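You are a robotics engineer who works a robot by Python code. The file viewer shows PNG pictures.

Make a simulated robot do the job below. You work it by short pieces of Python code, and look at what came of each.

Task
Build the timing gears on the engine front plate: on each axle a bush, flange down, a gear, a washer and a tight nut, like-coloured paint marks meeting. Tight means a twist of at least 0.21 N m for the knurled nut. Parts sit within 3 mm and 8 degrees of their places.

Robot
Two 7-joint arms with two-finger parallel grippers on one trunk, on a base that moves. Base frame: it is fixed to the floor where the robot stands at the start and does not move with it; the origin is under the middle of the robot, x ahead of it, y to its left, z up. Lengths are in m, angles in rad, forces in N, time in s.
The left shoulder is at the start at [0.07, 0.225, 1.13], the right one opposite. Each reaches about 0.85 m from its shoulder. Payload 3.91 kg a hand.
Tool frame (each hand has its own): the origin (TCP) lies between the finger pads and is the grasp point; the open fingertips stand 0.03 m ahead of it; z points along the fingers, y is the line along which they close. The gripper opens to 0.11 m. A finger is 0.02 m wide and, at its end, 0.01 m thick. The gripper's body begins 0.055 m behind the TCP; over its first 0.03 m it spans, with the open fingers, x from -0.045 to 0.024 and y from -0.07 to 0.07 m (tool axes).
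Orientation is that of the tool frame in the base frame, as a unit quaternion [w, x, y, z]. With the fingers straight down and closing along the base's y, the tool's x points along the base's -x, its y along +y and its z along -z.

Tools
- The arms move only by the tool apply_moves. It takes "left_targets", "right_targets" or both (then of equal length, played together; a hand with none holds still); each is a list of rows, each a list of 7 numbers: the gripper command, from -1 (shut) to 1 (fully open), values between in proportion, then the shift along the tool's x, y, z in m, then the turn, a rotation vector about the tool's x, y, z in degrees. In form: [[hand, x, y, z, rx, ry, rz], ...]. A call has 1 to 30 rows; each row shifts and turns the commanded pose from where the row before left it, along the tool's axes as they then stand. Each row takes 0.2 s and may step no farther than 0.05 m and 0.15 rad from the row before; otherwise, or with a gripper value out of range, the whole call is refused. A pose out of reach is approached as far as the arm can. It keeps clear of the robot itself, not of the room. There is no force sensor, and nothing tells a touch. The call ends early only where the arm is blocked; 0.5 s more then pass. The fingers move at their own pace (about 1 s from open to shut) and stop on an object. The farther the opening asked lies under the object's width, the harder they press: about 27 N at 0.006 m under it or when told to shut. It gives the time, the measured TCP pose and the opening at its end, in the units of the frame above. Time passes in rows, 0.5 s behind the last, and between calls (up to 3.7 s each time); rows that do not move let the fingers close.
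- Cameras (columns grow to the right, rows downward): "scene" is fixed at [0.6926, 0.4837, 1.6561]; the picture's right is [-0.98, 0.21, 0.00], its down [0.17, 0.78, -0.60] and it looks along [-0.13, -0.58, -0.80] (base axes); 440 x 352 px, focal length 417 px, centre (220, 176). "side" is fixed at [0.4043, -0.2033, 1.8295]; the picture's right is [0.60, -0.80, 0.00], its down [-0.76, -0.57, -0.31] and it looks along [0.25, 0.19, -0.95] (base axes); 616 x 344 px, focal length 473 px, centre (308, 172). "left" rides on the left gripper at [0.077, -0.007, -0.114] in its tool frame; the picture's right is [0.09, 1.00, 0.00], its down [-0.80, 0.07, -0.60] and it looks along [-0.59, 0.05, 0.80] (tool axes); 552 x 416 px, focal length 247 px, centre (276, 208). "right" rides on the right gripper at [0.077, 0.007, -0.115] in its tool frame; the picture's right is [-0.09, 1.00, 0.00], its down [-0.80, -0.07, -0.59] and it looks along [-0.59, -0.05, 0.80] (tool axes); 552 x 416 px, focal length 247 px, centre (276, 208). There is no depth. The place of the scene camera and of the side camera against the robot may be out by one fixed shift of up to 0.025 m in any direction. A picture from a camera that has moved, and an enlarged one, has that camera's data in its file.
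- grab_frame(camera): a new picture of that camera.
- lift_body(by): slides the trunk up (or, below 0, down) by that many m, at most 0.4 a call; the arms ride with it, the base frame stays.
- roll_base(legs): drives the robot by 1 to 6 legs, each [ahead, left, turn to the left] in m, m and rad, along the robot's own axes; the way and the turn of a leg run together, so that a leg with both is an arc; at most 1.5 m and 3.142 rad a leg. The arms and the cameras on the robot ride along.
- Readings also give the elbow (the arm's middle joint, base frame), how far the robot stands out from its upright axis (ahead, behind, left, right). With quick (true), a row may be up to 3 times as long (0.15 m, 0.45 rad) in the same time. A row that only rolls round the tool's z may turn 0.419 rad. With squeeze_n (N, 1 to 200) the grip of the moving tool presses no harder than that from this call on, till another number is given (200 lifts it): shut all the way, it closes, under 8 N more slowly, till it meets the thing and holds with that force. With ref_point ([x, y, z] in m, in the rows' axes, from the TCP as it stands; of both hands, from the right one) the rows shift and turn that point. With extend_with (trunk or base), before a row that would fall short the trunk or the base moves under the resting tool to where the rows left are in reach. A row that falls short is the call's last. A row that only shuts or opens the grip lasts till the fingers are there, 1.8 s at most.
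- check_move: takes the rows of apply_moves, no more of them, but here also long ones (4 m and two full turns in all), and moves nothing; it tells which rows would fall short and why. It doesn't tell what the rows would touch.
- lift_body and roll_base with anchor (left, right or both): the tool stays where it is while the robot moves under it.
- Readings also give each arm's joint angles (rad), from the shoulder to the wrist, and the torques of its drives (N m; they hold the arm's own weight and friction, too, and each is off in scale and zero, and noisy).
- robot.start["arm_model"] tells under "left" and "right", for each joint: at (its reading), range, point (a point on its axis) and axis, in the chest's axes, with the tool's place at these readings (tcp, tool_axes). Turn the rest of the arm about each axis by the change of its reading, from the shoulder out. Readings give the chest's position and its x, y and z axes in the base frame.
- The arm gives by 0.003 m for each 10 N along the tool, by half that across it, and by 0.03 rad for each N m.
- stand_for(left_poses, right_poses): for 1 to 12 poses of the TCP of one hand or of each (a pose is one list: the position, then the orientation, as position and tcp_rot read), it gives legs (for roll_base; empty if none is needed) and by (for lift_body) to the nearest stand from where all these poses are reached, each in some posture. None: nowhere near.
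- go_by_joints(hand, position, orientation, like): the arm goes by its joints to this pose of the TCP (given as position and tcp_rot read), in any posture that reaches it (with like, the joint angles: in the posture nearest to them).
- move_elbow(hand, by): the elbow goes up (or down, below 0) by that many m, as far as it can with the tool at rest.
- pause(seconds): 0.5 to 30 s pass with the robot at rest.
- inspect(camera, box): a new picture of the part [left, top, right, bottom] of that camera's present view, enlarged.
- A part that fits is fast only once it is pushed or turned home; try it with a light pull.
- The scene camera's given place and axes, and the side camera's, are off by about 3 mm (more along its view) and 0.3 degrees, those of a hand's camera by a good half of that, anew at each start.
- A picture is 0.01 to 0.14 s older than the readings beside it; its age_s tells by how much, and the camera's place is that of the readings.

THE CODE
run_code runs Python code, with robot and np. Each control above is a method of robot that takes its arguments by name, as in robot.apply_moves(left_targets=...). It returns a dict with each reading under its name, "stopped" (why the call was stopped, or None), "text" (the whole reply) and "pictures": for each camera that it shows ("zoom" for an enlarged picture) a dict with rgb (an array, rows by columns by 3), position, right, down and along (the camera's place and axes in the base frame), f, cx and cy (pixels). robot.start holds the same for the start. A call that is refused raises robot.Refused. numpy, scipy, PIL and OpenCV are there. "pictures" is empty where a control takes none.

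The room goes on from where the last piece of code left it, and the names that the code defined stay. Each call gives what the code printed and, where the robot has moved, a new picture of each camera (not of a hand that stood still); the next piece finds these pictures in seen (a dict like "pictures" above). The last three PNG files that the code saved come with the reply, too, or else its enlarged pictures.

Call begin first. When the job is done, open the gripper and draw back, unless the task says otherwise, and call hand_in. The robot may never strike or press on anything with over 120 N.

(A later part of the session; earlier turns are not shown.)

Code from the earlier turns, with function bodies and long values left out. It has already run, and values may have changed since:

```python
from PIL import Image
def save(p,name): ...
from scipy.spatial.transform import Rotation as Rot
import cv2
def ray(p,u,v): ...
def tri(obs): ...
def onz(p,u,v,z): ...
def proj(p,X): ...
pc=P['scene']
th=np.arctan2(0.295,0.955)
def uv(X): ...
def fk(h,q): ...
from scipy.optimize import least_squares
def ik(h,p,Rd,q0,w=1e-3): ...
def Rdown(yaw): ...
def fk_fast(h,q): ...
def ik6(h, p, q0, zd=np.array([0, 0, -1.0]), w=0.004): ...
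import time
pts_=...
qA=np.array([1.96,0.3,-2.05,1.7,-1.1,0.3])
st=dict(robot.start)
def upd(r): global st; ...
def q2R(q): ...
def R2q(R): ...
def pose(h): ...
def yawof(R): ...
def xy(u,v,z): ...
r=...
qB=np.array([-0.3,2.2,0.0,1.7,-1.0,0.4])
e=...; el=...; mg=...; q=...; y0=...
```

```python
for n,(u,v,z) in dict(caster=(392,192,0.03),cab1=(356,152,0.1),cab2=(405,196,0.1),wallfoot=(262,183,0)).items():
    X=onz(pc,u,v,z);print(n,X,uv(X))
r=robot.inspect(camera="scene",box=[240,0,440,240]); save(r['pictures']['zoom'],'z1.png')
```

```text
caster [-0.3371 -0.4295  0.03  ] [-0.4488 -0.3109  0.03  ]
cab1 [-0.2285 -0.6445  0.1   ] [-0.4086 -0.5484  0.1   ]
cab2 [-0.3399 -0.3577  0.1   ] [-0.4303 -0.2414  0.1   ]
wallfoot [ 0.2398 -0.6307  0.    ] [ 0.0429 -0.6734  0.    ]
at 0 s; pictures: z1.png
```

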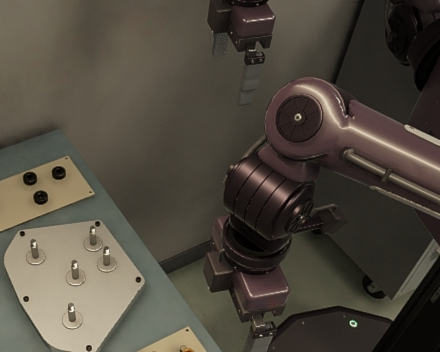

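```python
r=upd(robot.roll_base(legs=[[0,0,0.6],[-0.02,-0.10,0.0],[0,0,0.45]]))
print(r['text'])
def goto_base(u,v,hd):
    x,y,h=st['robot x, y, heading'];T=xy(u,v,0)
    d=Rot.from_euler('z',-h).as_matrix()@(T-[x,y,0])
    legs=[[float(d[0]),float(d[1]),0.0]]
    if abs(th+hd-h)>0.01: legs.append([0,0,float(th+hd-h)])
    return upd(robot.roll_base(legs=legs))
if not r['stopped']:
    r=goto_base(0.03,-0.25,1.05);print(r['text'])
```

```text
clock: 4.0
left_position: [0.1605, 0.406, 1.0484]
left_tcp_rot: [-0.001, -0.505, 0.863, -0.001]
left_gripper_width: 0.1101
left_joint angles: [2.325, 0.471, -2.03, 1.639, -1.461, 0.649, 2.618]
left_joint torques: [15.54, -1.66, 6.96, -4.91, 0.13, 0.03, -0.1]
left_elbow: [-0.1249, 0.3157, 1.3113]
right_position: [0.4255, 0.1275, 1.113]
right_tcp_rot: [0.0, -0.505, 0.863, -0.002]
right_gripper_width: 0.1101
right_joint angles: [-0.145, 2.498, 0.67, 2.059, -1.314, 0.958, 2.601]
right_joint torques: [8.14, 2.54, 4.36, -5.78, -0.03, 0.01, -0.11]
right_elbow: [0.4454, -0.1821, 1.3751]
trunk travel left (down, up): [-0.625, 0.315]
robot x, y, heading: [0.0382, -0.0964, 1.058]
stands out: [0.544, 0.265, 0.423, 0.472]
chest position: [0.0421, -0.0894, 1.1301]
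chest axes: [[0.4912, 0.871, -0.0037], [-0.871, 0.4912, -0.0007], [0.0012, 0.0036, 1.0]]
clock: 6.5
left_position: [0.0797, 0.2835, 1.0488]
left_tcp_rot: [-0.001, -0.622, 0.783, 0.0]
left_gripper_width: 0.1101
left_joint angles: [2.325, 0.469, -2.03, 1.637, -1.463, 0.649, 2.618]
left_joint torques: [15.98, -0.78, 6.53, -5.04, -0.07, 0.07, -0.07]
left_elbow: [-0.1709, 0.1216, 1.3121]
right_position: [0.4115, 0.0932, 1.1127]
right_tcp_rot: [-0.001, -0.623, 0.782, 0.001]
right_gripper_width: 0.1101
right_joint angles: [-0.145, 2.496, 0.67, 2.061, -1.312, 0.956, 2.601]
right_joint torques: [7.61, 2.21, 4.68, -5.77, 0.1, -0.01, -0.1]
right_elbow: [0.5153, -0.1974, 1.3702]
trunk travel left (down, up): [-0.625, 0.315]
robot x, y, heading: [0.1041, -0.2241, 1.341]
stands out: [0.544, 0.265, 0.42, 0.475]
chest position: [0.1046, -0.2245, 1.1298]
chest axes: [[0.2246, 0.9744, -0.0033], [-0.9744, 0.2246, 0.0011], [0.0018, 0.003, 1.0]]
at 6 s; pictures: scene, right, left, side
```

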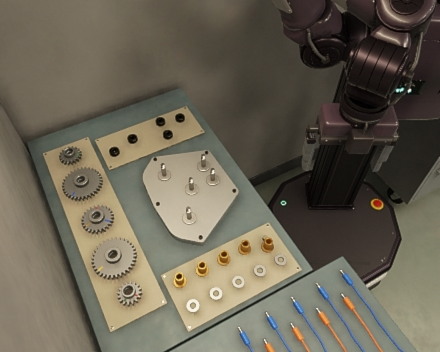

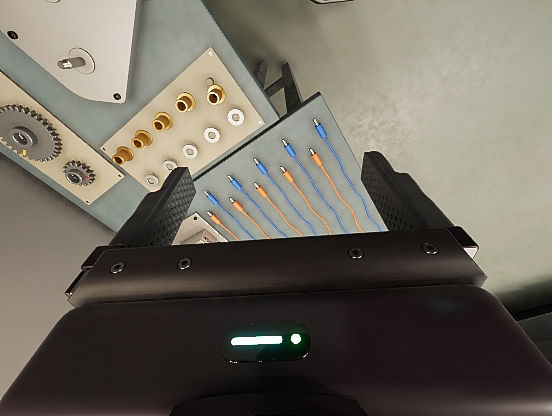

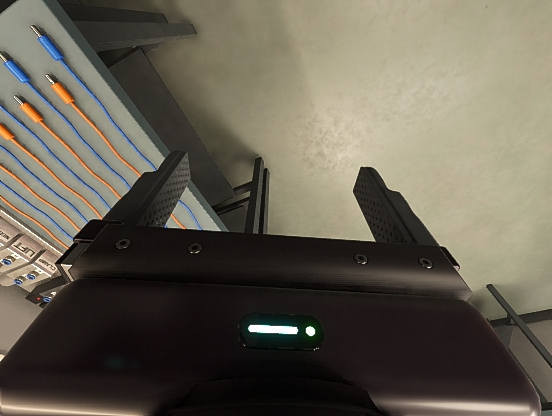

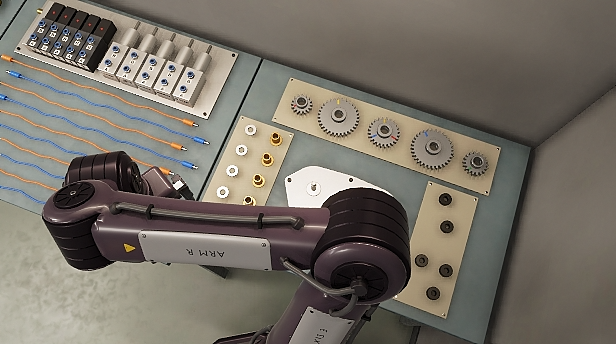

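```python
H='right'
cmd=dict(p=pose(H)[0],R=pose(H)[1],g=1.0,yaw=yawof(pose(H)[1]))
def G(w): return float(np.clip(w/0.055-1,-1,1))
def rows_between(p0,R0,p1,R1,g,step=0.03,astep=0.14,n=None,dyaw=None):
    if dyaw is None: rv=Rot.from_matrix(R1@R0.T).as_rotvec()
    else: rv=np.array([0,0,dyaw])
    if n is None: n=max(1,int(np.ceil(max(np.linalg.norm(p1-p0)/step,np.linalg.norm(rv)/astep)-1e-9)))
    rows=[];pp,Rp=p0,R0
    res=Rot.from_matrix(R1@(Rot.from_rotvec(rv).as_matrix()@R0).T).as_rotvec()
    for i in range(1,n+1):
        s=i/n;pi=p0+(p1-p0)*s;Ri=Rot.from_rotvec(res*s).as_matrix()@Rot.from_rotvec(rv*s).as_matrix()@R0
        rows.append([g,*map(float,Rp.T@(pi-pp)),*map(float,np.degrees(Rot.from_matrix(Rp.T@Ri).as_rotvec()))]);pp,Rp=pi,Ri
    return rows
def play(rows,**kw):
    r=None
    for i in range(0,len(rows),30):
        r=upd(robot.apply_moves(right_targets=rows[i:i+30],**kw))
        if r['stopped']: print(r['text']);raise RuntimeError('stopped')
    return r
def err():
    p,R=pose(H);return (p-cmd['p'])*1000,np.degrees(Rot.from_matrix(R@cmd['R'].T).as_rotvec())
def status(tag=''):
    p,R=pose(H);e=err()
    print(tag,'p',p,'psi %.1f'%np.degrees(cmd['yaw']-th),'err mm',np.round(e[0],2),'deg',np.round(e[1],2),'w',st['right_gripper_width'],'q',np.round(st['right_joint angles'],2),'elb',np.round(uv(st['right_elbow']),2),'zc',st['chest position'][2])
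def go(p=None,psi=None,w=None,step=0.03,astep=0.14,n=None,check=False,verbose=True,**kw):
    p1=cmd['p'].copy() if p is None else np.array(p,float)
    y1=cmd['yaw'] if psi is None else np.radians(psi)+th
    g=cmd['g'] if w is None else G(w)
    R1=Rdown(y1)
    if np.linalg.norm(p1-cmd['p'])<1e-9 and astep==0.14 and np.abs(cmd['R'][:,2]-R1[:,2]).max()<1e-9: astep=0.3
    rows=rows_between(cmd['p'],cmd['R'],p1,R1,g,step,astep,n,dyaw=y1-cmd['yaw'])
    if check:
        print(robot.check_move(right_targets=rows[:30])['text']);return
    r=play(rows,**kw)
    cmd.update(p=p1,R=R1,g=g,yaw=y1)
    if verbose: status()
    return r
go(xy(0.56,-0.24,0.98),psi=120,check=True)
```

```text
every row is in reach
at 6 s; pictures: scene, side
```

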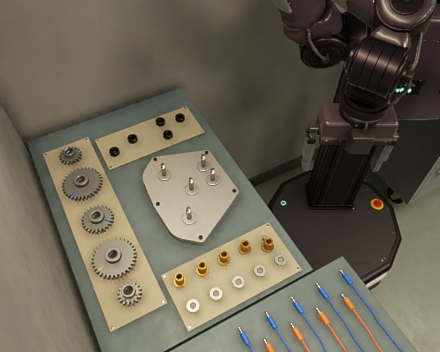

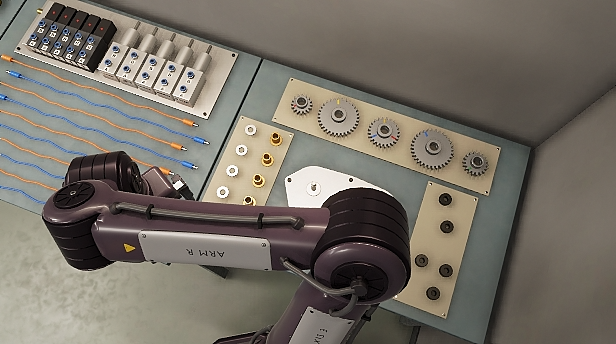

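```python
r=go(xy(0.56,-0.24,0.98),psi=120)
r=go(xy(0.565,-0.28,0.92),psi=120)
print(r['text'])
```

```text
p [ 0.6054 -0.0666  0.9803] psi 120.0 err mm [-0.49 -2.57  0.3 ] deg [ 0.    0.   -0.24] w 0.1101 q [ 0.57  2.33 -0.58  2.27 -1.23  0.55  0.9 ] elb [ 0.41 -0.49  1.31] zc 1.1302
 p [ 0.6212 -0.1036  0.9207] psi 120.0 err mm [-1.27 -2.83  0.7 ] deg [ 0.    0.   -0.24] w 0.1101 q [ 0.63  2.34 -0.88  2.29 -1.09  0.38  0.8 ] elb [ 0.41 -0.51  1.3 ] zc 1.1302
clock: 10.6
left_position: [0.0796, 0.2839, 1.0486]
left_tcp_rot: [-0.001, -0.622, 0.783, 0.0]
left_gripper_width: 0.1101
left_joint angles: [2.323, 0.468, -2.032, 1.634, -1.461, 0.649, 2.615]
left_joint torques: [15.89, -0.46, 6.89, -4.68, 0.05, 0.06, -0.06]
left_elbow: [-0.1709, 0.1216, 1.3121]
right_position: [0.6212, -0.1036, 0.9207]
right_tcp_rot: [0.0, 0.93, -0.367, 0.0]
right_gripper_width: 0.1101
right_joint angles: [0.63, 2.335, -0.885, 2.292, -1.089, 0.379, 0.798]
right_joint torques: [1.36, 6.88, 5.89, -2.49, 0.01, -0.08, -0.17]
right_elbow: [0.5364, -0.3629, 1.2966]
right joints allow a turn about the tool's z of: [2.269, -3.84]
trunk travel left (down, up): [-0.625, 0.315]
robot x, y, heading: [0.104, -0.2241, 1.341]
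stands out: [0.544, 0.265, 0.419, 0.567]
chest position: [0.1065, -0.223, 1.1302]
chest axes: [[0.2246, 0.9744, -0.0028], [-0.9744, 0.2246, 0.0015], [0.0021, 0.0024, 1.0]]
at 11 s; pictures: scene, right, side
```

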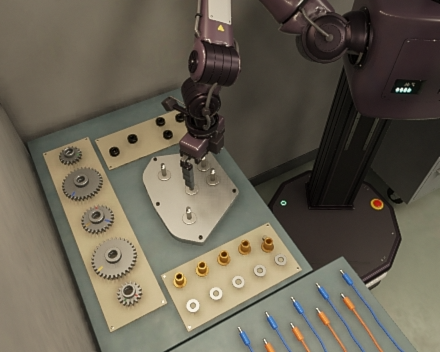

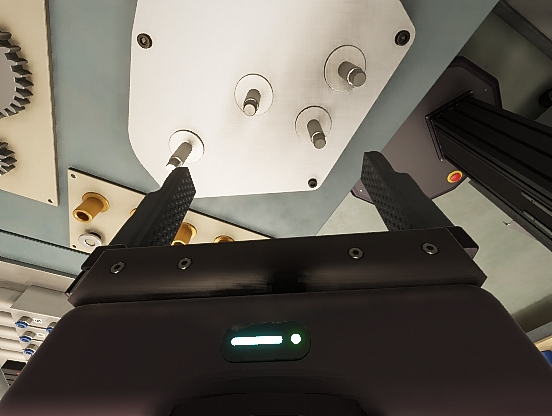

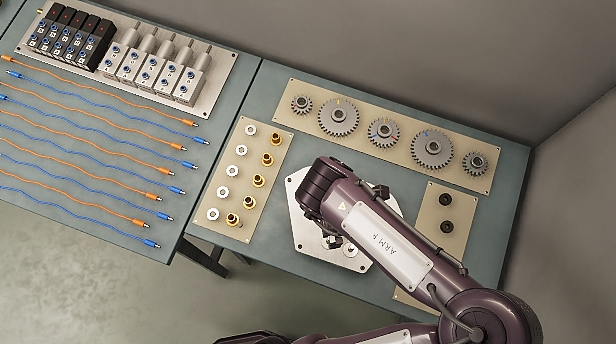

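```python
def resync():
    p,R=pose(H);d=(yawof(R)-cmd['yaw']+np.pi)%(2*np.pi)-np.pi
    cmd['yaw']+=d;cmd['R']=Rdown(cmd['yaw']);cmd['p']=p
resync()
def mosaic(rows=3,cam='right'):
    img=np.zeros((416*rows,552*4,3),np.uint8);meta=None
    for j in range(rows):
        for i in range(4):
            z=robot.inspect(camera=cam,box=[138*i,104*j,138*(i+1),104*(j+1)])['pictures']['zoom']
            img[416*j:416*(j+1),552*i:552*(i+1)]=z['rgb']
            if meta is None: meta={k:v for k,v in z.items() if k!='rgb'}
            else: assert abs(z['cx']+552*i-meta['cx'])<0.2 and abs(z['cy']+416*j-meta['cy'])<0.2,(z['cx'],z['cy'],meta)
    meta['rgb']=img;meta['tp'],meta['tR']=pose(H);meta['cp']=cmd['p'].copy();meta['cR']=cmd['R'].copy()
    return meta
t0=time.time();V=[mosaic()];print(time.time()-t0,{k:v for k,v in V[0].items() if k!='rgb'})
Image.fromarray(V[0]['rgb'][:900,450:1750]).save('m.png')
```

```text
6.320188283920288 {'position': array([ 0.6741, -0.162 ,  1.034 ]), 'right': array([-0.7449, -0.6671,  0.0026]), 'down': array([-0.5348,  0.5995,  0.5956]), 'along': array([-0.3988,  0.4423, -0.8033]), 'f': 988.6, 'cx': 1104.0, 'cy': 832.0, 'age_s': 0.082, 'tp': array([ 0.6212, -0.1036,  0.9207]), 'tR': array([[ 0.7305, -0.6829,  0.    ],
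       [-0.6829, -0.7305, -0.    ],
       [ 0.    ,  0.    , -1.    ]]), 'cp': array([ 0.6212, -0.1036,  0.9207]), 'cR': array([[ 0.7305, -0.6829,  0.    ],
       [-0.6829, -0.7305,  0.    ],
       [ 0.    ,  0.    , -1.    ]])}
at 11 s; pictures: m.png
```

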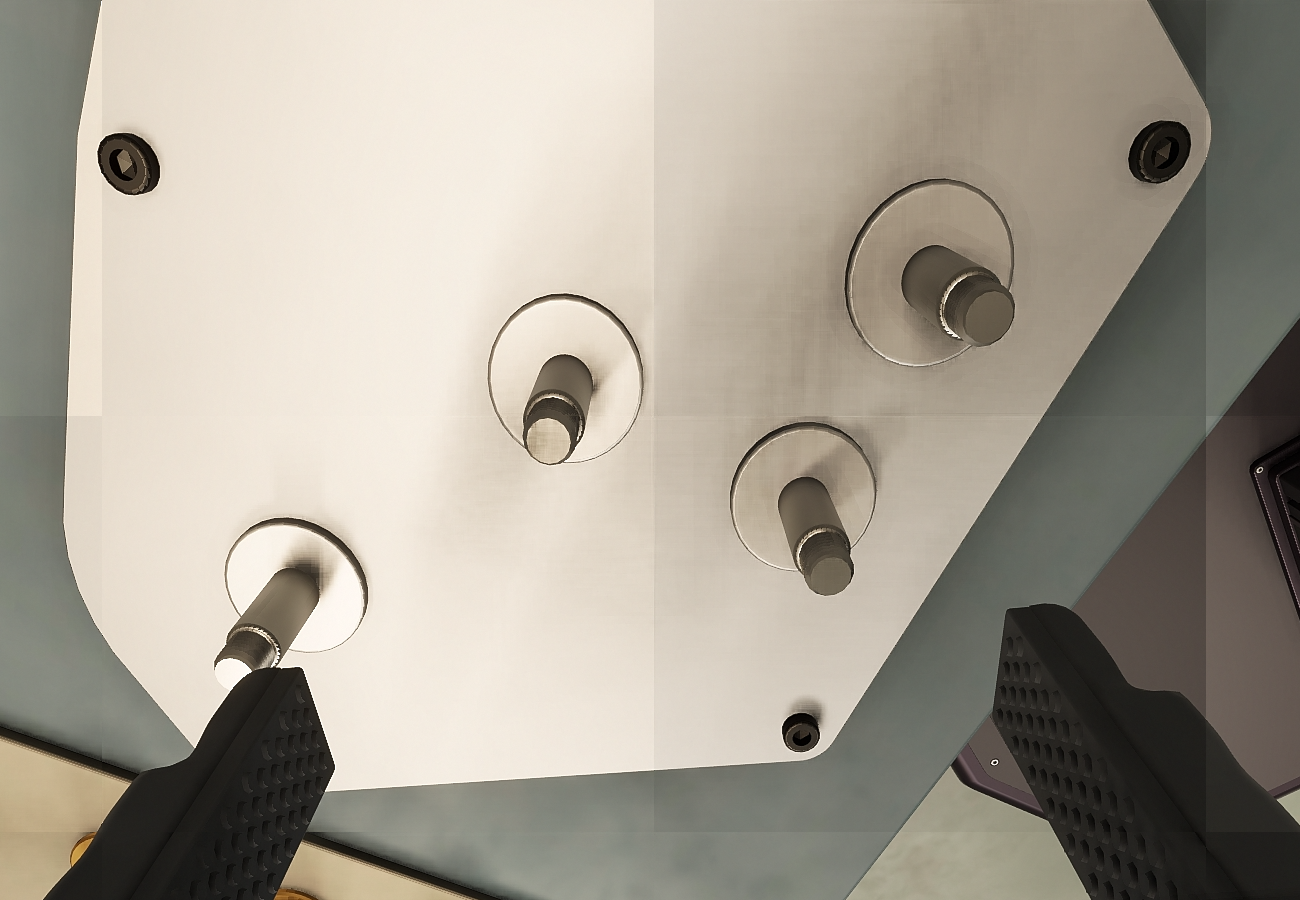

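```python
def viewpos(T,psi,z,back=0.03):
    # TCP such that target T is seen a bit camera-side of the fingers
    R=Rdown(np.radians(psi)+th);p=np.array([T[0],T[1],z])-R[:,0]*back;return p
Tc=xy(0.565,-0.31,0)
for psi,z,b in [(40,0.91,0.02),(100,0.90,0.02),(180,0.91,0.02),(240,0.92,0.02),(310,0.91,0.02)]:
    go(viewpos(Tc,psi,z,b),psi=psi); V.append(mosaic(2))
ims=[cv2.resize(v['rgb'][:832],None,fx=0.33,fy=0.33,interpolation=cv2.INTER_AREA) for v in V]
Image.fromarray(np.vstack([np.hstack(ims[i:i+2]) for i in (0,2,4)])).save('m.png')
```

```text
 p [ 0.6427 -0.1111  0.9108] psi 40.0 err mm [0.53 1.53 0.8 ] deg [-0.16  0.3  -0.04] w 0.1101 q [ 0.74  2.26 -0.98  2.21 -1.18  0.32  2.09] elb [ 0.41 -0.52  1.27] zc 1.1302
 p [ 0.6222 -0.1102  0.9003] psi 100.0 err mm [0.01 1.44 0.3 ] deg [-0.1   0.06  0.06] w 0.1101 q [ 0.66  2.31 -0.97  2.29 -1.07  0.31  1.12] elb [ 0.41 -0.51  1.29] zc 1.1302
 p [ 0.6123 -0.1343  0.9108] psi 180.0 err mm [0.08 1.04 0.8 ] deg [0.   0.   0.33] w 0.1101 q [ 0.77  2.38 -1.03  2.35 -1.12  0.32 -0.33] elb [ 0.38 -0.52  1.29] zc 1.1301
 p [ 0.6274 -0.147   0.9202] psi 240.0 err mm [0.52 1.94 0.2 ] deg [0.   0.   0.17] w 0.1101 q [ 0.82  2.41 -1.06  2.31 -1.16  0.35 -1.46] elb [ 0.37 -0.53  1.29] zc 1.1304
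 p [ 0.6476 -0.1402  0.9115] psi 310.0 err mm [-0.53  0.08  1.5 ] deg [-0.11  0.03  0.06] w 0.1101 q [ 0.67  2.39 -1.05  2.23 -1.04  0.36 -2.68] elb [ 0.39 -0.51  1.3 ] zc 1.1316
at 22 s; pictures: scene, right, side, m.png
```

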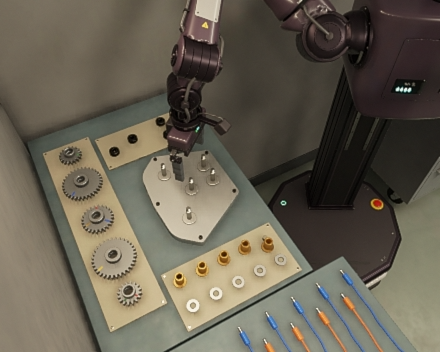

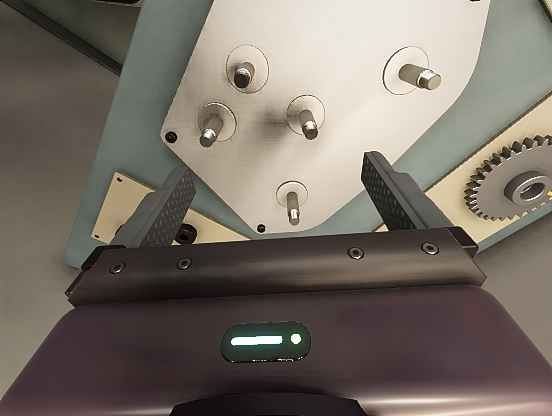

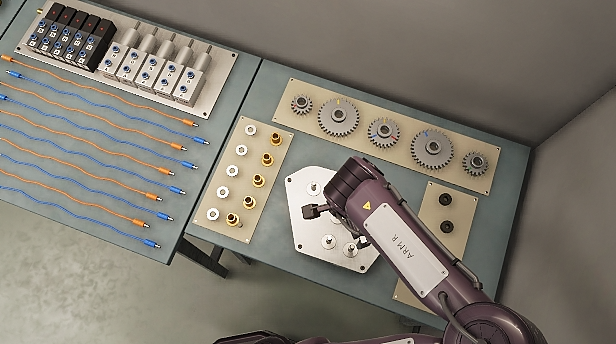

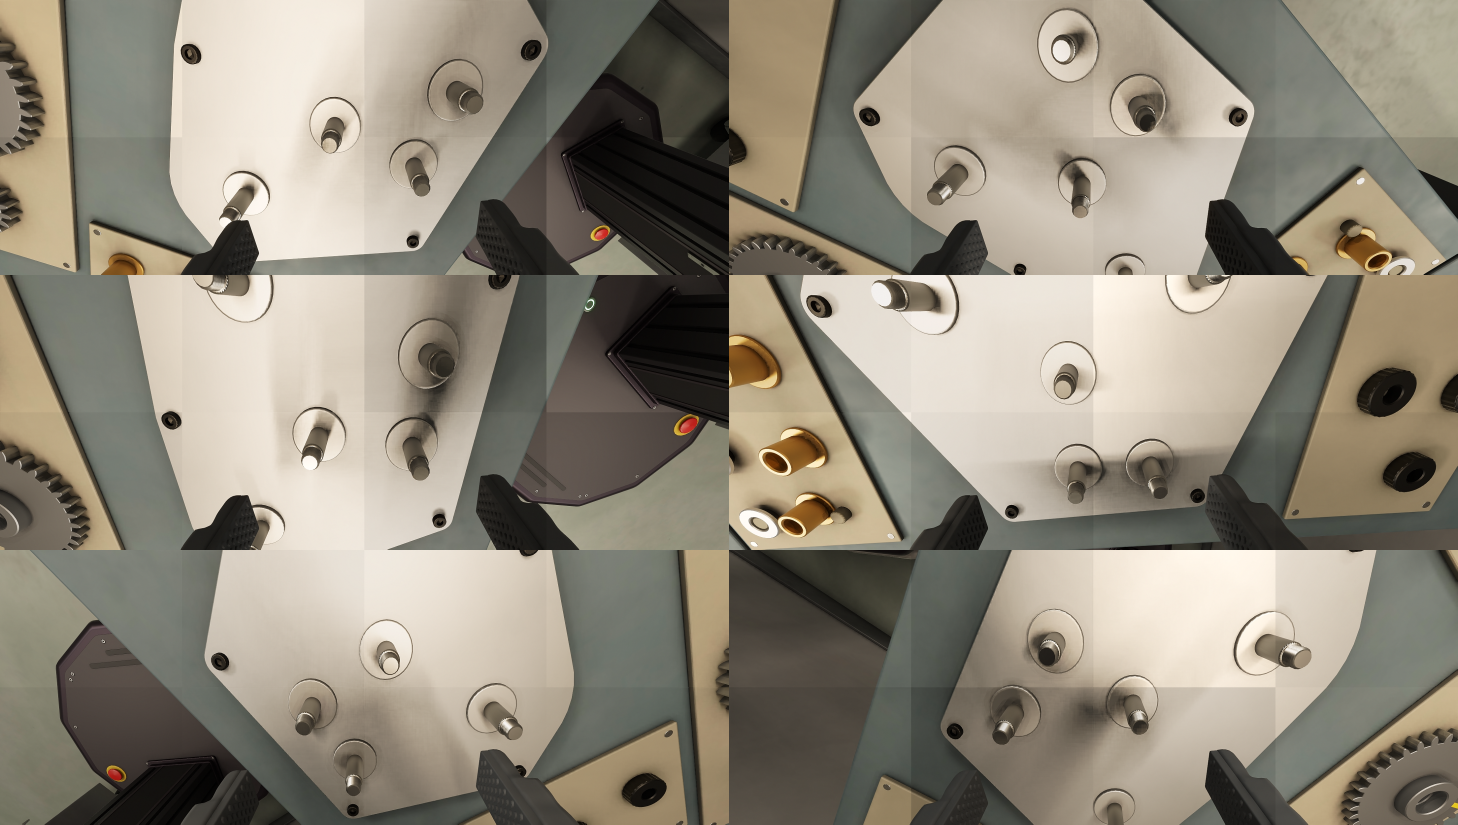

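```python
tips=[dict(C=(330,145),D=(422,189),E=(474,104),A=(226,222)),dict(C=(351,210),D=(418,121),E=(332,48),B=(207,197)),dict(C=(310,187),D=(422,196),E=(444,90)),dict(C=(334,114),D=(347,219),E=(431,215),A=(152,18)),dict(C=(390,116),D=(305,176),E=(353,237),B=(514,182)),dict(C=(410,176),D=(317,106),E=(272,187),A=(574,108))]
boss=[dict(C=(335,125),D=(414,164),E=(455,90),A=(246,193)),dict(C=(352,182),D=(409,105),E=(339,45),B=(230,170)),dict(C=(319,159),D=(411,170),E=(429,77)),dict(C=(339,98),D=(349,192),E=(420,188)),dict(C=(386,99),D=(313,153),E=(354,212),B=(492,158)),dict(C=(403,152),D=(326,91),E=(286,162),A=(535,93))]
TIP={};BOSS={}
for k in 'ABCDE':
    for nm,src,dst in(('tip',tips,TIP),('boss',boss,BOSS)):
        X,e=tri([(V[i],(s[k][0]+.5)/.33,(s[k][1]+.5)/.33) for i,s in enumerate(src) if k in s]);dst[k]=X
        print(k,nm,X,np.round(np.array(e)*1000,1))
def rect(p,C,half,res=1e-4,ang=0.0):
    n=int(round(2*half/res));g=(np.arange(n)+.5)*res-half
    a,b=np.meshgrid(g,-g)  # right=+x, up=+y (rotated by ang)
    X=np.stack([C[0]+a*np.cos(ang)-b*np.sin(ang),C[1]+a*np.sin(ang)+b*np.cos(ang),np.full_like(a,C[2])],-1)
    U=(proj(p,X)-0.5).astype(np.float32)
    return cv2.remap(np.ascontiguousarray(p['rgb']),U[...,0],U[...,1],cv2.INTER_CUBIC)
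rowsI=[np.hstack([rect(v,dd[k],0.02,1.7e-4) for v in V]) for dd,k in((TIP,'C'),(BOSS,'C'),(TIP,'D'),(BOSS,'D'))]
Image.fromarray(np.vstack(rowsI)).save('m.png')
```

```text
A tip [ 0.6736 -0.029   0.8458] [1.4 1.3 1.4]
A boss [ 0.6754 -0.0266  0.7943] [0.9 0.9]
B tip [ 0.714  -0.1689  0.8465] [0.5 0.5]
B boss [ 0.716  -0.1701  0.7989] [0.3 0.3]
C tip [ 0.6532 -0.1118  0.8466] [1.2 0.3 0.2 1.3 0.6 1.2]
C boss [ 0.6539 -0.1115  0.799 ] [1.2 0.3 0.4 1.6 0.6 1.1]
D tip [ 0.596  -0.1287  0.8446] [0.6 0.8 1.2 0.9 1.4 0.6]
D boss [ 0.5954 -0.1284  0.7993] [1.6 0.6 0.7 1.6 1.1 1.1]
E tip [ 0.6103 -0.1778  0.8444] [0.7 0.1 0.6 1.6 1.2 1. ]
E boss [ 0.61   -0.1783  0.8008] [1.6 0.8 0.7 1.4 0.8 1.3]
at 22 s; pictures: m.png
```

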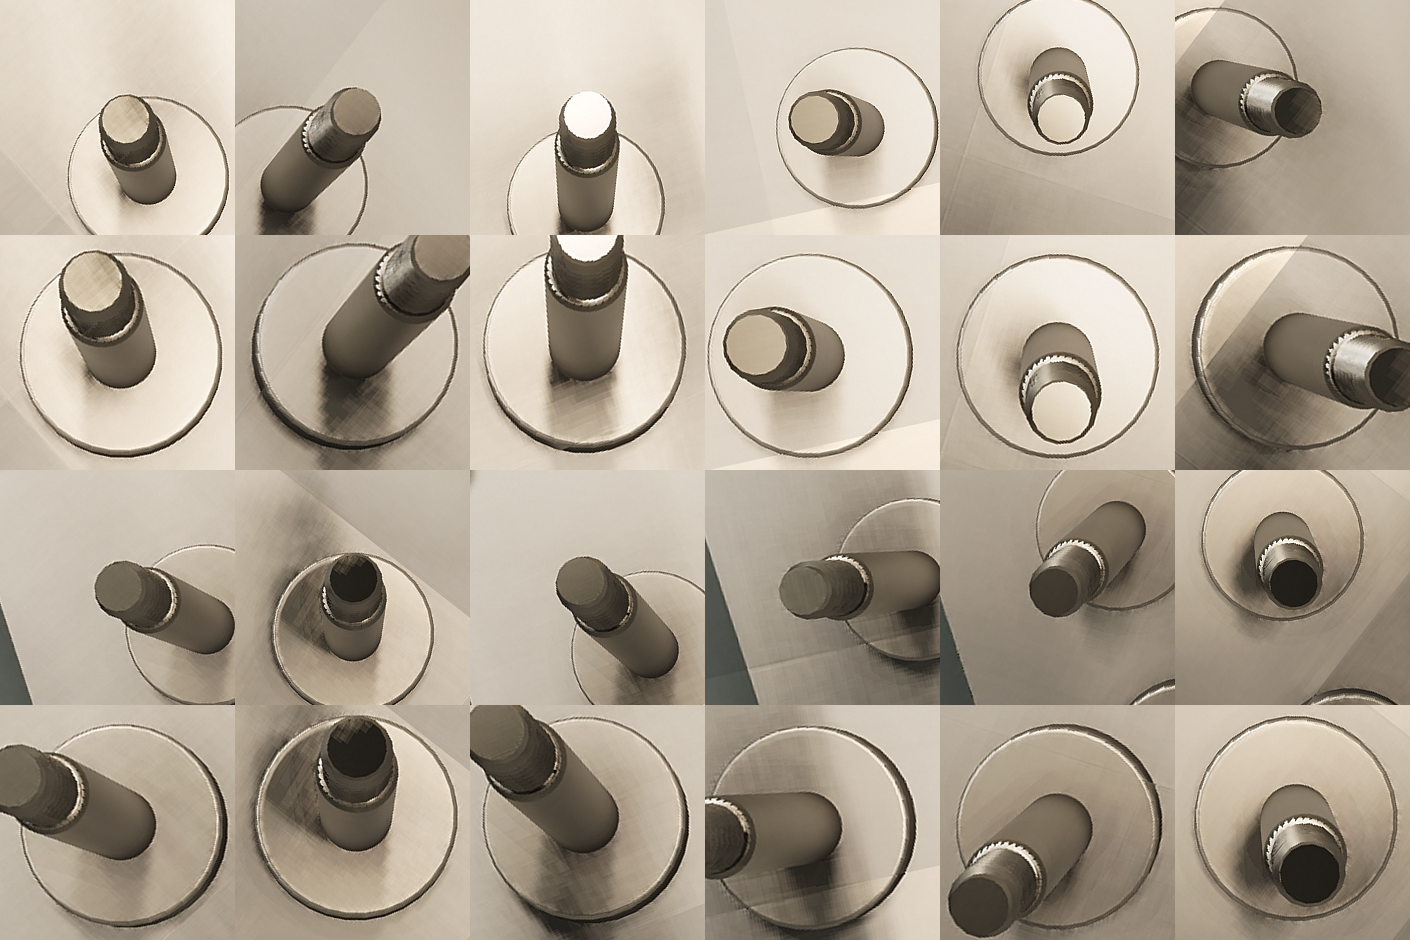

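```python
from scipy.ndimage import map_coordinates,gaussian_filter,gaussian_filter1d
def gray(p):
    if 'g' not in p: p['g']=gaussian_filter(np.asarray(p['rgb']).astype(np.float32).mean(2),0.6)
    return p['g']
def samp(p,X,img=None):
    U=proj(p,X)-0.5;im=gray(p) if img is None else img
    return map_coordinates(im,[U[...,1],U[...,0]],order=1,cval=np.nan)
def circ(p,C,r0,dr=0.0006,search=0.002,sign=0,arc=None,img=None,tol=0.00012,cap=25,fixr=False):
    # coarse vote, then sub-pixel edges with robust fit, on the plane z=C[2]
    C=np.array(C,float);a=np.linspace(0,2*np.pi,120,endpoint=False) if arc is None else np.linspace(arc[0],arc[1],90)
    D=np.stack([np.cos(a),np.sin(a),0*a],-1);h=0.00015
    best=(-1,None,None);g=np.arange(-search,search+1e-9,0.0002)
    gx,gy=np.meshgrid(g,g);Cs=C+np.stack([gx.ravel(),gy.ravel(),0*gx.ravel()],-1)
    for r in ([r0] if fixr else np.arange(r0-dr,r0+dr+1e-9,0.00015)):
        d=samp(p,Cs[:,None]+D*(r+h),img)-samp(p,Cs[:,None]+D*(r-h),img)
        d=np.abs(d) if sign==0 else d*sign
        s=np.nansum(np.clip(d,-cap/3,cap),1);i=np.argmax(s)
        if s[i]>best[0]: best=(s[i],Cs[i],r)
    _,c,r=best;c=c.copy()
    for it in range(3):
        rr=np.arange(-0.0005,0.00051,0.00003)+r
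        pr_=samp(p,c+D[:,None]*rr[None,:,None],img);ok=~np.isnan(pr_).any(1);pr_=np.nan_to_num(pr_)
        d=gaussian_filter1d(pr_,2,axis=1,order=1);d=np.abs(d) if sign==0 else d*sign
        d=d*np.exp(-((rr-r)/0.0005)**2)
        i=d.argmax(1);ok&=(d.max(1)>0.35)&(i>1)&(i<len(rr)-2)
        Pp=(c+D*rr[i][:,None])[ok,:2]
        if ok.sum()<12: return None
        s=least_squares(lambda x:(np.linalg.norm(Pp-x[:2]/1e3,axis=1)-(r0 if fixr else x[2]/1e3))/tol,np.r_[c[:2],r]*1e3,loss='cauchy',f_scale=0.7)
        c[:2]=s.x[:2]/1e3;r=r0 if fixr else s.x[2]/1e3
    return c,r,float((np.abs(s.fun)<1).sum()/len(a))
def drawc(im,C,half,res,c,r,col=(255,0,0),dots=36):
    for a in np.linspace(0,2*np.pi,dots,endpoint=False):
        x=(c[0]+r*np.cos(a)-C[0]+half)/res-.5;y=(half-(c[1]+r*np.sin(a)-C[1]))/res-.5
        cv2.circle(im,(int(round(x*16)),int(round(y*16))),10,col,-1,cv2.LINE_AA,4)
    return im
OBS=[];tiles=[]
for i,v in enumerate(V):
    for k in 'ABCDE':
        for nm,src,z,r0,sg in(('tip',tips,0.8455,0.004,0),('boss',boss,0.7995,0.0165,-1)):
            if k not in src[i] or (i==0 and k=='A' and nm=='tip'): continue
            C=onz(v,(src[i][k][0]+.5)/.33,(src[i][k][1]+.5)/.33,z)
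            f=circ(v,C,r0,dr=0.0004 if nm=='tip' else 0.0008,search=0.0012 if nm=='tip' else 0.002,sign=sg)
            if f is None: continue
            print(i,k,nm,f[0],round(f[1]*1e3,2),round(f[2],2))
            OBS.append((i,k,nm,proj(v,f[0]),f[1],f[2]))
            hf=r0*1.5;tiles.append(cv2.resize(drawc(rect(v,f[0],hf,hf/80),f[0],hf,hf/80,f[0],f[1]),(160,160)))
def grid(tiles,n):
    t=list(tiles)+[np.zeros_like(tiles[0])]*(-len(tiles)%n)
    return np.vstack([np.hstack(t[i:i+n]) for i in range(0,len(t),n)])
Image.fromarray(grid(tiles,8)).save('m.png')
```

```text
0 A boss [ 0.6744 -0.0292  0.7995] 16.66 0.89
0 C tip [ 0.6545 -0.1118  0.8455] 4.01 0.88
0 C boss [ 0.6543 -0.1117  0.7995] 16.62 0.79
0 D tip [ 0.5964 -0.1289  0.8455] 4.0 0.81
0 D boss [ 0.596  -0.1287  0.7995] 16.65 0.85
0 E tip [ 0.6107 -0.1782  0.8455] 4.09 0.72
0 E boss [ 0.6105 -0.1783  0.7995] 16.65 0.87
1 B tip [ 0.7154 -0.1689  0.8455] 4.41 0.7
1 B boss [ 0.7163 -0.1688  0.7995] 16.62 0.63
1 C tip [ 0.6543 -0.1104  0.8455] 3.99 0.87
1 C boss [ 0.6544 -0.11    0.7995] 16.65 0.56
1 D tip [ 0.5962 -0.1272  0.8455] 4.18 0.64
1 D boss [ 0.5958 -0.1272  0.7995] 16.7 0.8
1 E tip [ 0.6108 -0.177   0.8455] 4.04 1.0
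1 E boss [ 0.6105 -0.177   0.7995] 16.68 0.81
2 C tip [ 0.6533 -0.1109  0.8455] 4.04 1.0
2 C boss [ 0.6532 -0.1105  0.7995] 16.7 0.76
2 D tip [ 0.5953 -0.1282  0.8455] 4.36 0.62
2 D boss [ 0.5949 -0.128   0.7995] 16.93 0.55
2 E tip [ 0.6094 -0.1776  0.8455] 4.21 0.66
2 E boss [ 0.6092 -0.1773  0.7995] 16.72 0.82
3 A tip [ 0.6719 -0.0288  0.8455] 4.06 1.0
3 C tip [ 0.6517 -0.112   0.8455] 4.04 0.99
3 C boss [ 0.6516 -0.1118  0.7995] 16.78 0.96
3 D tip [ 0.5943 -0.1297  0.8455] 4.51 0.42
3 D boss [ 0.5929 -0.1291  0.7995] 16.8 0.79
3 E tip [ 0.6081 -0.1789  0.8455] 4.4 0.63
3 E boss [ 0.6075 -0.1791  0.7995] 16.83 0.82
4 B tip [ 0.7153 -0.1707  0.8455] 4.0 0.91
4 B boss [ 0.7155 -0.1708  0.7995] 16.62 0.66
4 C tip [ 0.6539 -0.1121  0.8455] 4.03 1.0
4 C boss [ 0.6538 -0.112   0.7995] 16.68 0.88
4 D tip [ 0.5961 -0.1292  0.8455] 4.35 0.6
4 D boss [ 0.5954 -0.1292  0.7995] 16.69 0.88
4 E tip [ 0.6103 -0.1781  0.8455] 4.39 0.71
4 E boss [ 0.61   -0.1788  0.7995] 16.72 0.77
5 A tip [ 0.6748 -0.0279  0.8455] 4.02 0.9
5 A boss [ 0.6748 -0.0275  0.7995] 16.75 0.78
5 C tip [ 0.6546 -0.1108  0.8455] 4.05 0.77
5 C boss [ 0.6544 -0.1106  0.7995] 16.75 0.59
5 D tip [ 0.5961 -0.1278  0.8455] 4.0 0.94
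5 D boss [ 0.5958 -0.1277  0.7995] 16.72 0.82
5 E tip [ 0.6106 -0.1775  0.8455] 4.01 0.78
5 E boss [ 0.6103 -0.1775  0.7995] 16.75 0.7
at 22 s; pictures: m.png
```

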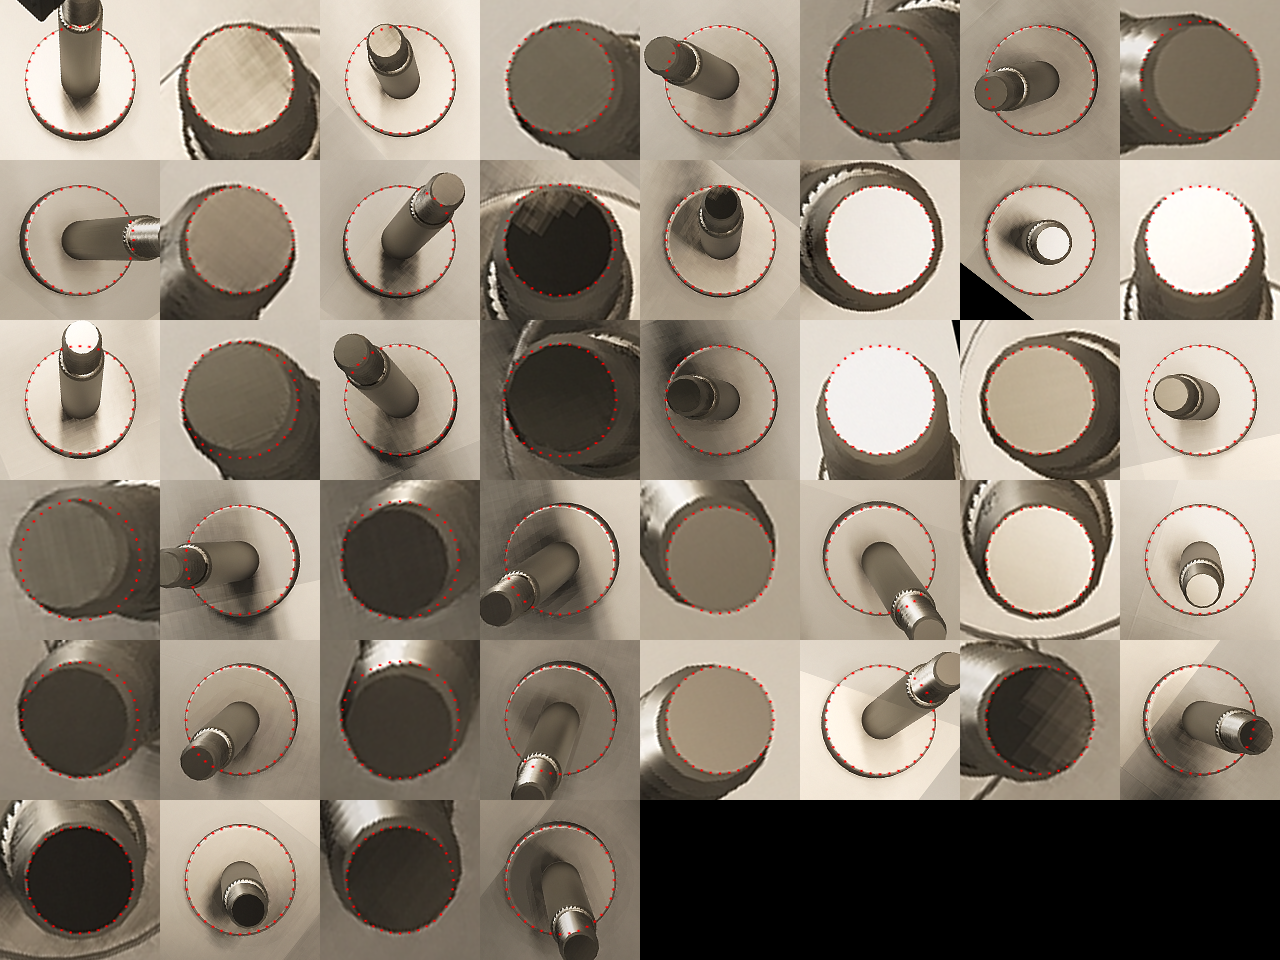

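```python
def camR(p):
    M=np.array([p['right'],p['down'],p['along']]).T;u,s,vt=np.linalg.svd(M);return u@vt
for v in V: print(v['tR'].T@(v['position']-v['tp'])*1e3, np.round((v['tR'].T@camR(v)).ravel(),4))
Rtc=Rot.from_matrix(np.array([v['tR'].T@camR(v) for v in V])).mean().as_matrix()
ttc=np.mean([(camR(v)@Rtc.T).T@(v['position']-v['tp']) for v in V],0)
print(Rtc,ttc,[np.round((camR(v)@Rtc.T).T@(v['position']-v['tp'])*1e3,2) for v in V])
good=[o for o in OBS if (o[2]=='tip' and abs(o[4]-0.00402)<0.00008) or (o[2]=='boss' and abs(o[4]-0.0167)<0.00015)]
def withpose(p,pos,Rc):
    q=dict(p);q.update(position=pos,right=Rc[:,0],down=Rc[:,1],along=Rc[:,2]);return q
def model(x):
    dt=x[:3]/1e3;dR=Rot.from_rotvec(x[3:6]/1e3).as_matrix();ax=x[6:16].reshape(5,2)/1e3;zt,zb=x[16:18]/1e3;vs=x[18:].reshape(-1,6)
    cams=[]
    for v,e in zip(V,vs):
        Rt=Rot.from_rotvec(e[3:]/1e3).as_matrix()@camR(v)@Rtc.T;pt=v['tp']+e[:3]/1e3
        cams.append(withpose(v,pt+Rt@(ttc+dt),Rt@dR@Rtc))
    return cams,dict(zip('ABCDE',ax)),zt,zb,vs
def res(x):
    cams,ax,zt,zb,vs=model(x);r=[]
    for i,k,nm,U,_,_ in good: r+=list((proj(cams[i],np.r_[ax[k],zt if nm=='tip' else zb])-U)/0.3)
    return np.r_[r,x[:3]/1.8,x[3:6]/3,(vs[:,:3]/0.4).ravel(),(vs[:,3:]/1.5).ravel()]
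x0=np.r_[np.zeros(6),np.array([TIP[k][:2] for k in 'ABCDE']).ravel()*1e3,845.5,799.5,np.zeros(6*len(V))]
s=least_squares(res,x0,loss='soft_l1');cov=np.linalg.inv(s.jac.T@s.jac);sd=np.sqrt(np.diag(cov))
print('mount',s.x[:6],sd[:6]);print('ax',s.x[6:18],sd[6:18]);print(s.x[18:].reshape(-1,6));print('rms px',np.sqrt(np.mean(s.fun[:2*len(good)]**2))*0.3)
cams,AX,ZT,ZB,_=model(s.x)
for a,b in('CA','CB','CD','DE'):print(a,b,np.linalg.norm(AX[a]-AX[b])*1e3,np.degrees(np.arctan2(*(AX[b]-AX[a])[::-1])))
```

```text
[  78.5254    6.5364 -113.3   ] [-0.0886 -0.8    -0.5934  0.9961 -0.0727 -0.0507 -0.0026 -0.5956  0.8033]
[  77.765     6.0611 -113.0747] [-0.0872 -0.8    -0.5936  0.9962 -0.0691 -0.0533  0.0016 -0.596   0.803 ]
[  78.6558    7.7658 -113.3051] [-0.0873 -0.8007 -0.5927  0.9962 -0.0691 -0.0533  0.0017 -0.5951  0.8036]
[  75.4382    8.152  -114.6   ] [-0.0878 -0.8018 -0.5912  0.9961 -0.072  -0.0502 -0.0023 -0.5933  0.805 ]
[  76.1489    7.2848 -114.1   ] [-0.0887 -0.8007 -0.5925  0.9961 -0.0717 -0.0522 -0.0007 -0.5948  0.8039]
[  76.807     7.9755 -113.5589] [-0.0866 -0.8024 -0.5904  0.9962 -0.07   -0.0511 -0.0003 -0.5926  0.8055]
[[-0.0877 -0.8009 -0.5923]
 [ 0.9961 -0.0708 -0.0518]
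 [-0.0004 -0.5946  0.8041]] [ 0.0772  0.0073 -0.1137] [array([  78.37,    6.69, -113.4 ]), array([  77.58,    5.85, -113.21]), array([  78.6 ,    7.55, -113.36]), array([  75.6 ,    8.38, -114.48]), array([  76.12,    7.24, -114.12]), array([  77.07,    8.07, -113.37])]
mount [-1.7766 -0.5837  0.0333  0.3918 -2.4222  0.3333] [1.5881 0.3795 1.8003 1.1466 1.189  3.0132]
ax [ 671.6964  -32.8181  711.0563 -167.0673  652.5833 -111.272   597.172
 -127.4186  610.9399 -174.5208  854.6336  811.8091] [1.1973 2.7081 2.2713 1.1895 0.6378 0.5329 1.0057 0.2939 0.6451 1.3762
 5.2448 6.4044]
[[-0.3774  0.5488  0.2099 -0.2841 -0.709   0.1195]
 [ 0.2639 -0.3726 -0.3828 -0.8246 -2.6442 -2.5075]
 [ 0.1322 -0.3746  0.4542 -2.2472 -1.8718  0.4524]
 [-0.0049 -0.2545 -0.1157 -1.4872 -0.7522  0.201 ]
 [-0.4088  0.0686  0.2605 -2.0186 -1.4225 -0.1658]
 [ 0.2626  0.9726 -0.518  -3.0574 -5.9733  0.719 ]]
rms px 0.20445726229045927
C A 80.74852836468376 76.30822591337767
C B 80.82211187189513 -43.657659496042086
C D 57.715932393727236 -163.75409617833208
D E 49.07313101887303 -73.70639281807121
at 22 s; pictures: none, as the robot has not moved
```

```python
for (u,v_,z,psi) in [(0.56,-0.42,0.93,200),(0.56,-0.17,0.93,180),(0.60,-0.27,1.02,180),(0.70,-0.27,0.93,90),(0.52,-0.27,0.97,60),(0.57,-0.30,0.895,140)]:
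    go(xy(u,v_,z),psi=psi); V.append(mosaic(2))
ims=[cv2.resize(v['rgb'][:832],None,fx=0.33,fy=0.33,interpolation=cv2.INTER_AREA) for v in V[6:]]
Image.fromarray(grid(ims,2)).save('m.png')
```

```text
p [ 0.6582 -0.235   0.9303] psi 200.0 err mm [-0.81  1.01  0.3 ] deg [-0.15  0.07  0.14] w 0.1101 q [ 1.02  2.57 -1.26  2.19 -1.28  0.36 -1.12] elb [ 0.32 -0.57  1.26] zc 1.1278
 p [0.5836 0.0046 0.9291] psi 180.0 err mm [-1.63  1.75 -0.9 ] deg [-0.08 -0.24 -0.03] w 0.1101 q [ 0.22  2.08 -0.29  2.2  -1.23  0.37  0.04] elb [ 0.48 -0.44  1.27] zc 1.1302
 p [ 0.6543 -0.0795  1.0202] psi 180.0 err mm [1.34 1.39 0.2 ] deg [ 0.02 -0.11  0.08] w 0.1101 q [ 0.52  2.42 -0.58  2.09 -1.26  0.66 -0.36] elb [ 0.39 -0.49  1.33] zc 1.1295
 p [ 0.749  -0.0494  0.9302] psi 90.0 err mm [0.49 1.97 0.2 ] deg [-0.25  0.04  0.08] w 0.1101 q [ 0.3   2.08 -0.6   1.71 -1.24  0.44  1.03] elb [ 0.48 -0.45  1.27] zc 1.1295
 p [ 0.577  -0.1028  0.9685] psi 60.0 err mm [ 0.48  1.7  -1.5 ] deg [-0.16  0.02 -0.08] w 0.1101 q [ 0.76  2.39 -0.71  2.43 -1.25  0.52  1.94] elb [ 0.38 -0.52  1.29] zc 1.1287
 p [ 0.6345 -0.1163  0.8944] psi 140.0 err mm [ 1.35  2.11 -0.6 ] deg [-0.25 -0.07  0.24] w 0.1101 q [ 0.62  2.32 -1.    2.26 -1.03  0.31  0.38] elb [ 0.41 -0.5   1.29] zc 1.1298
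at 36 s; pictures: scene, right, side, m.png
```

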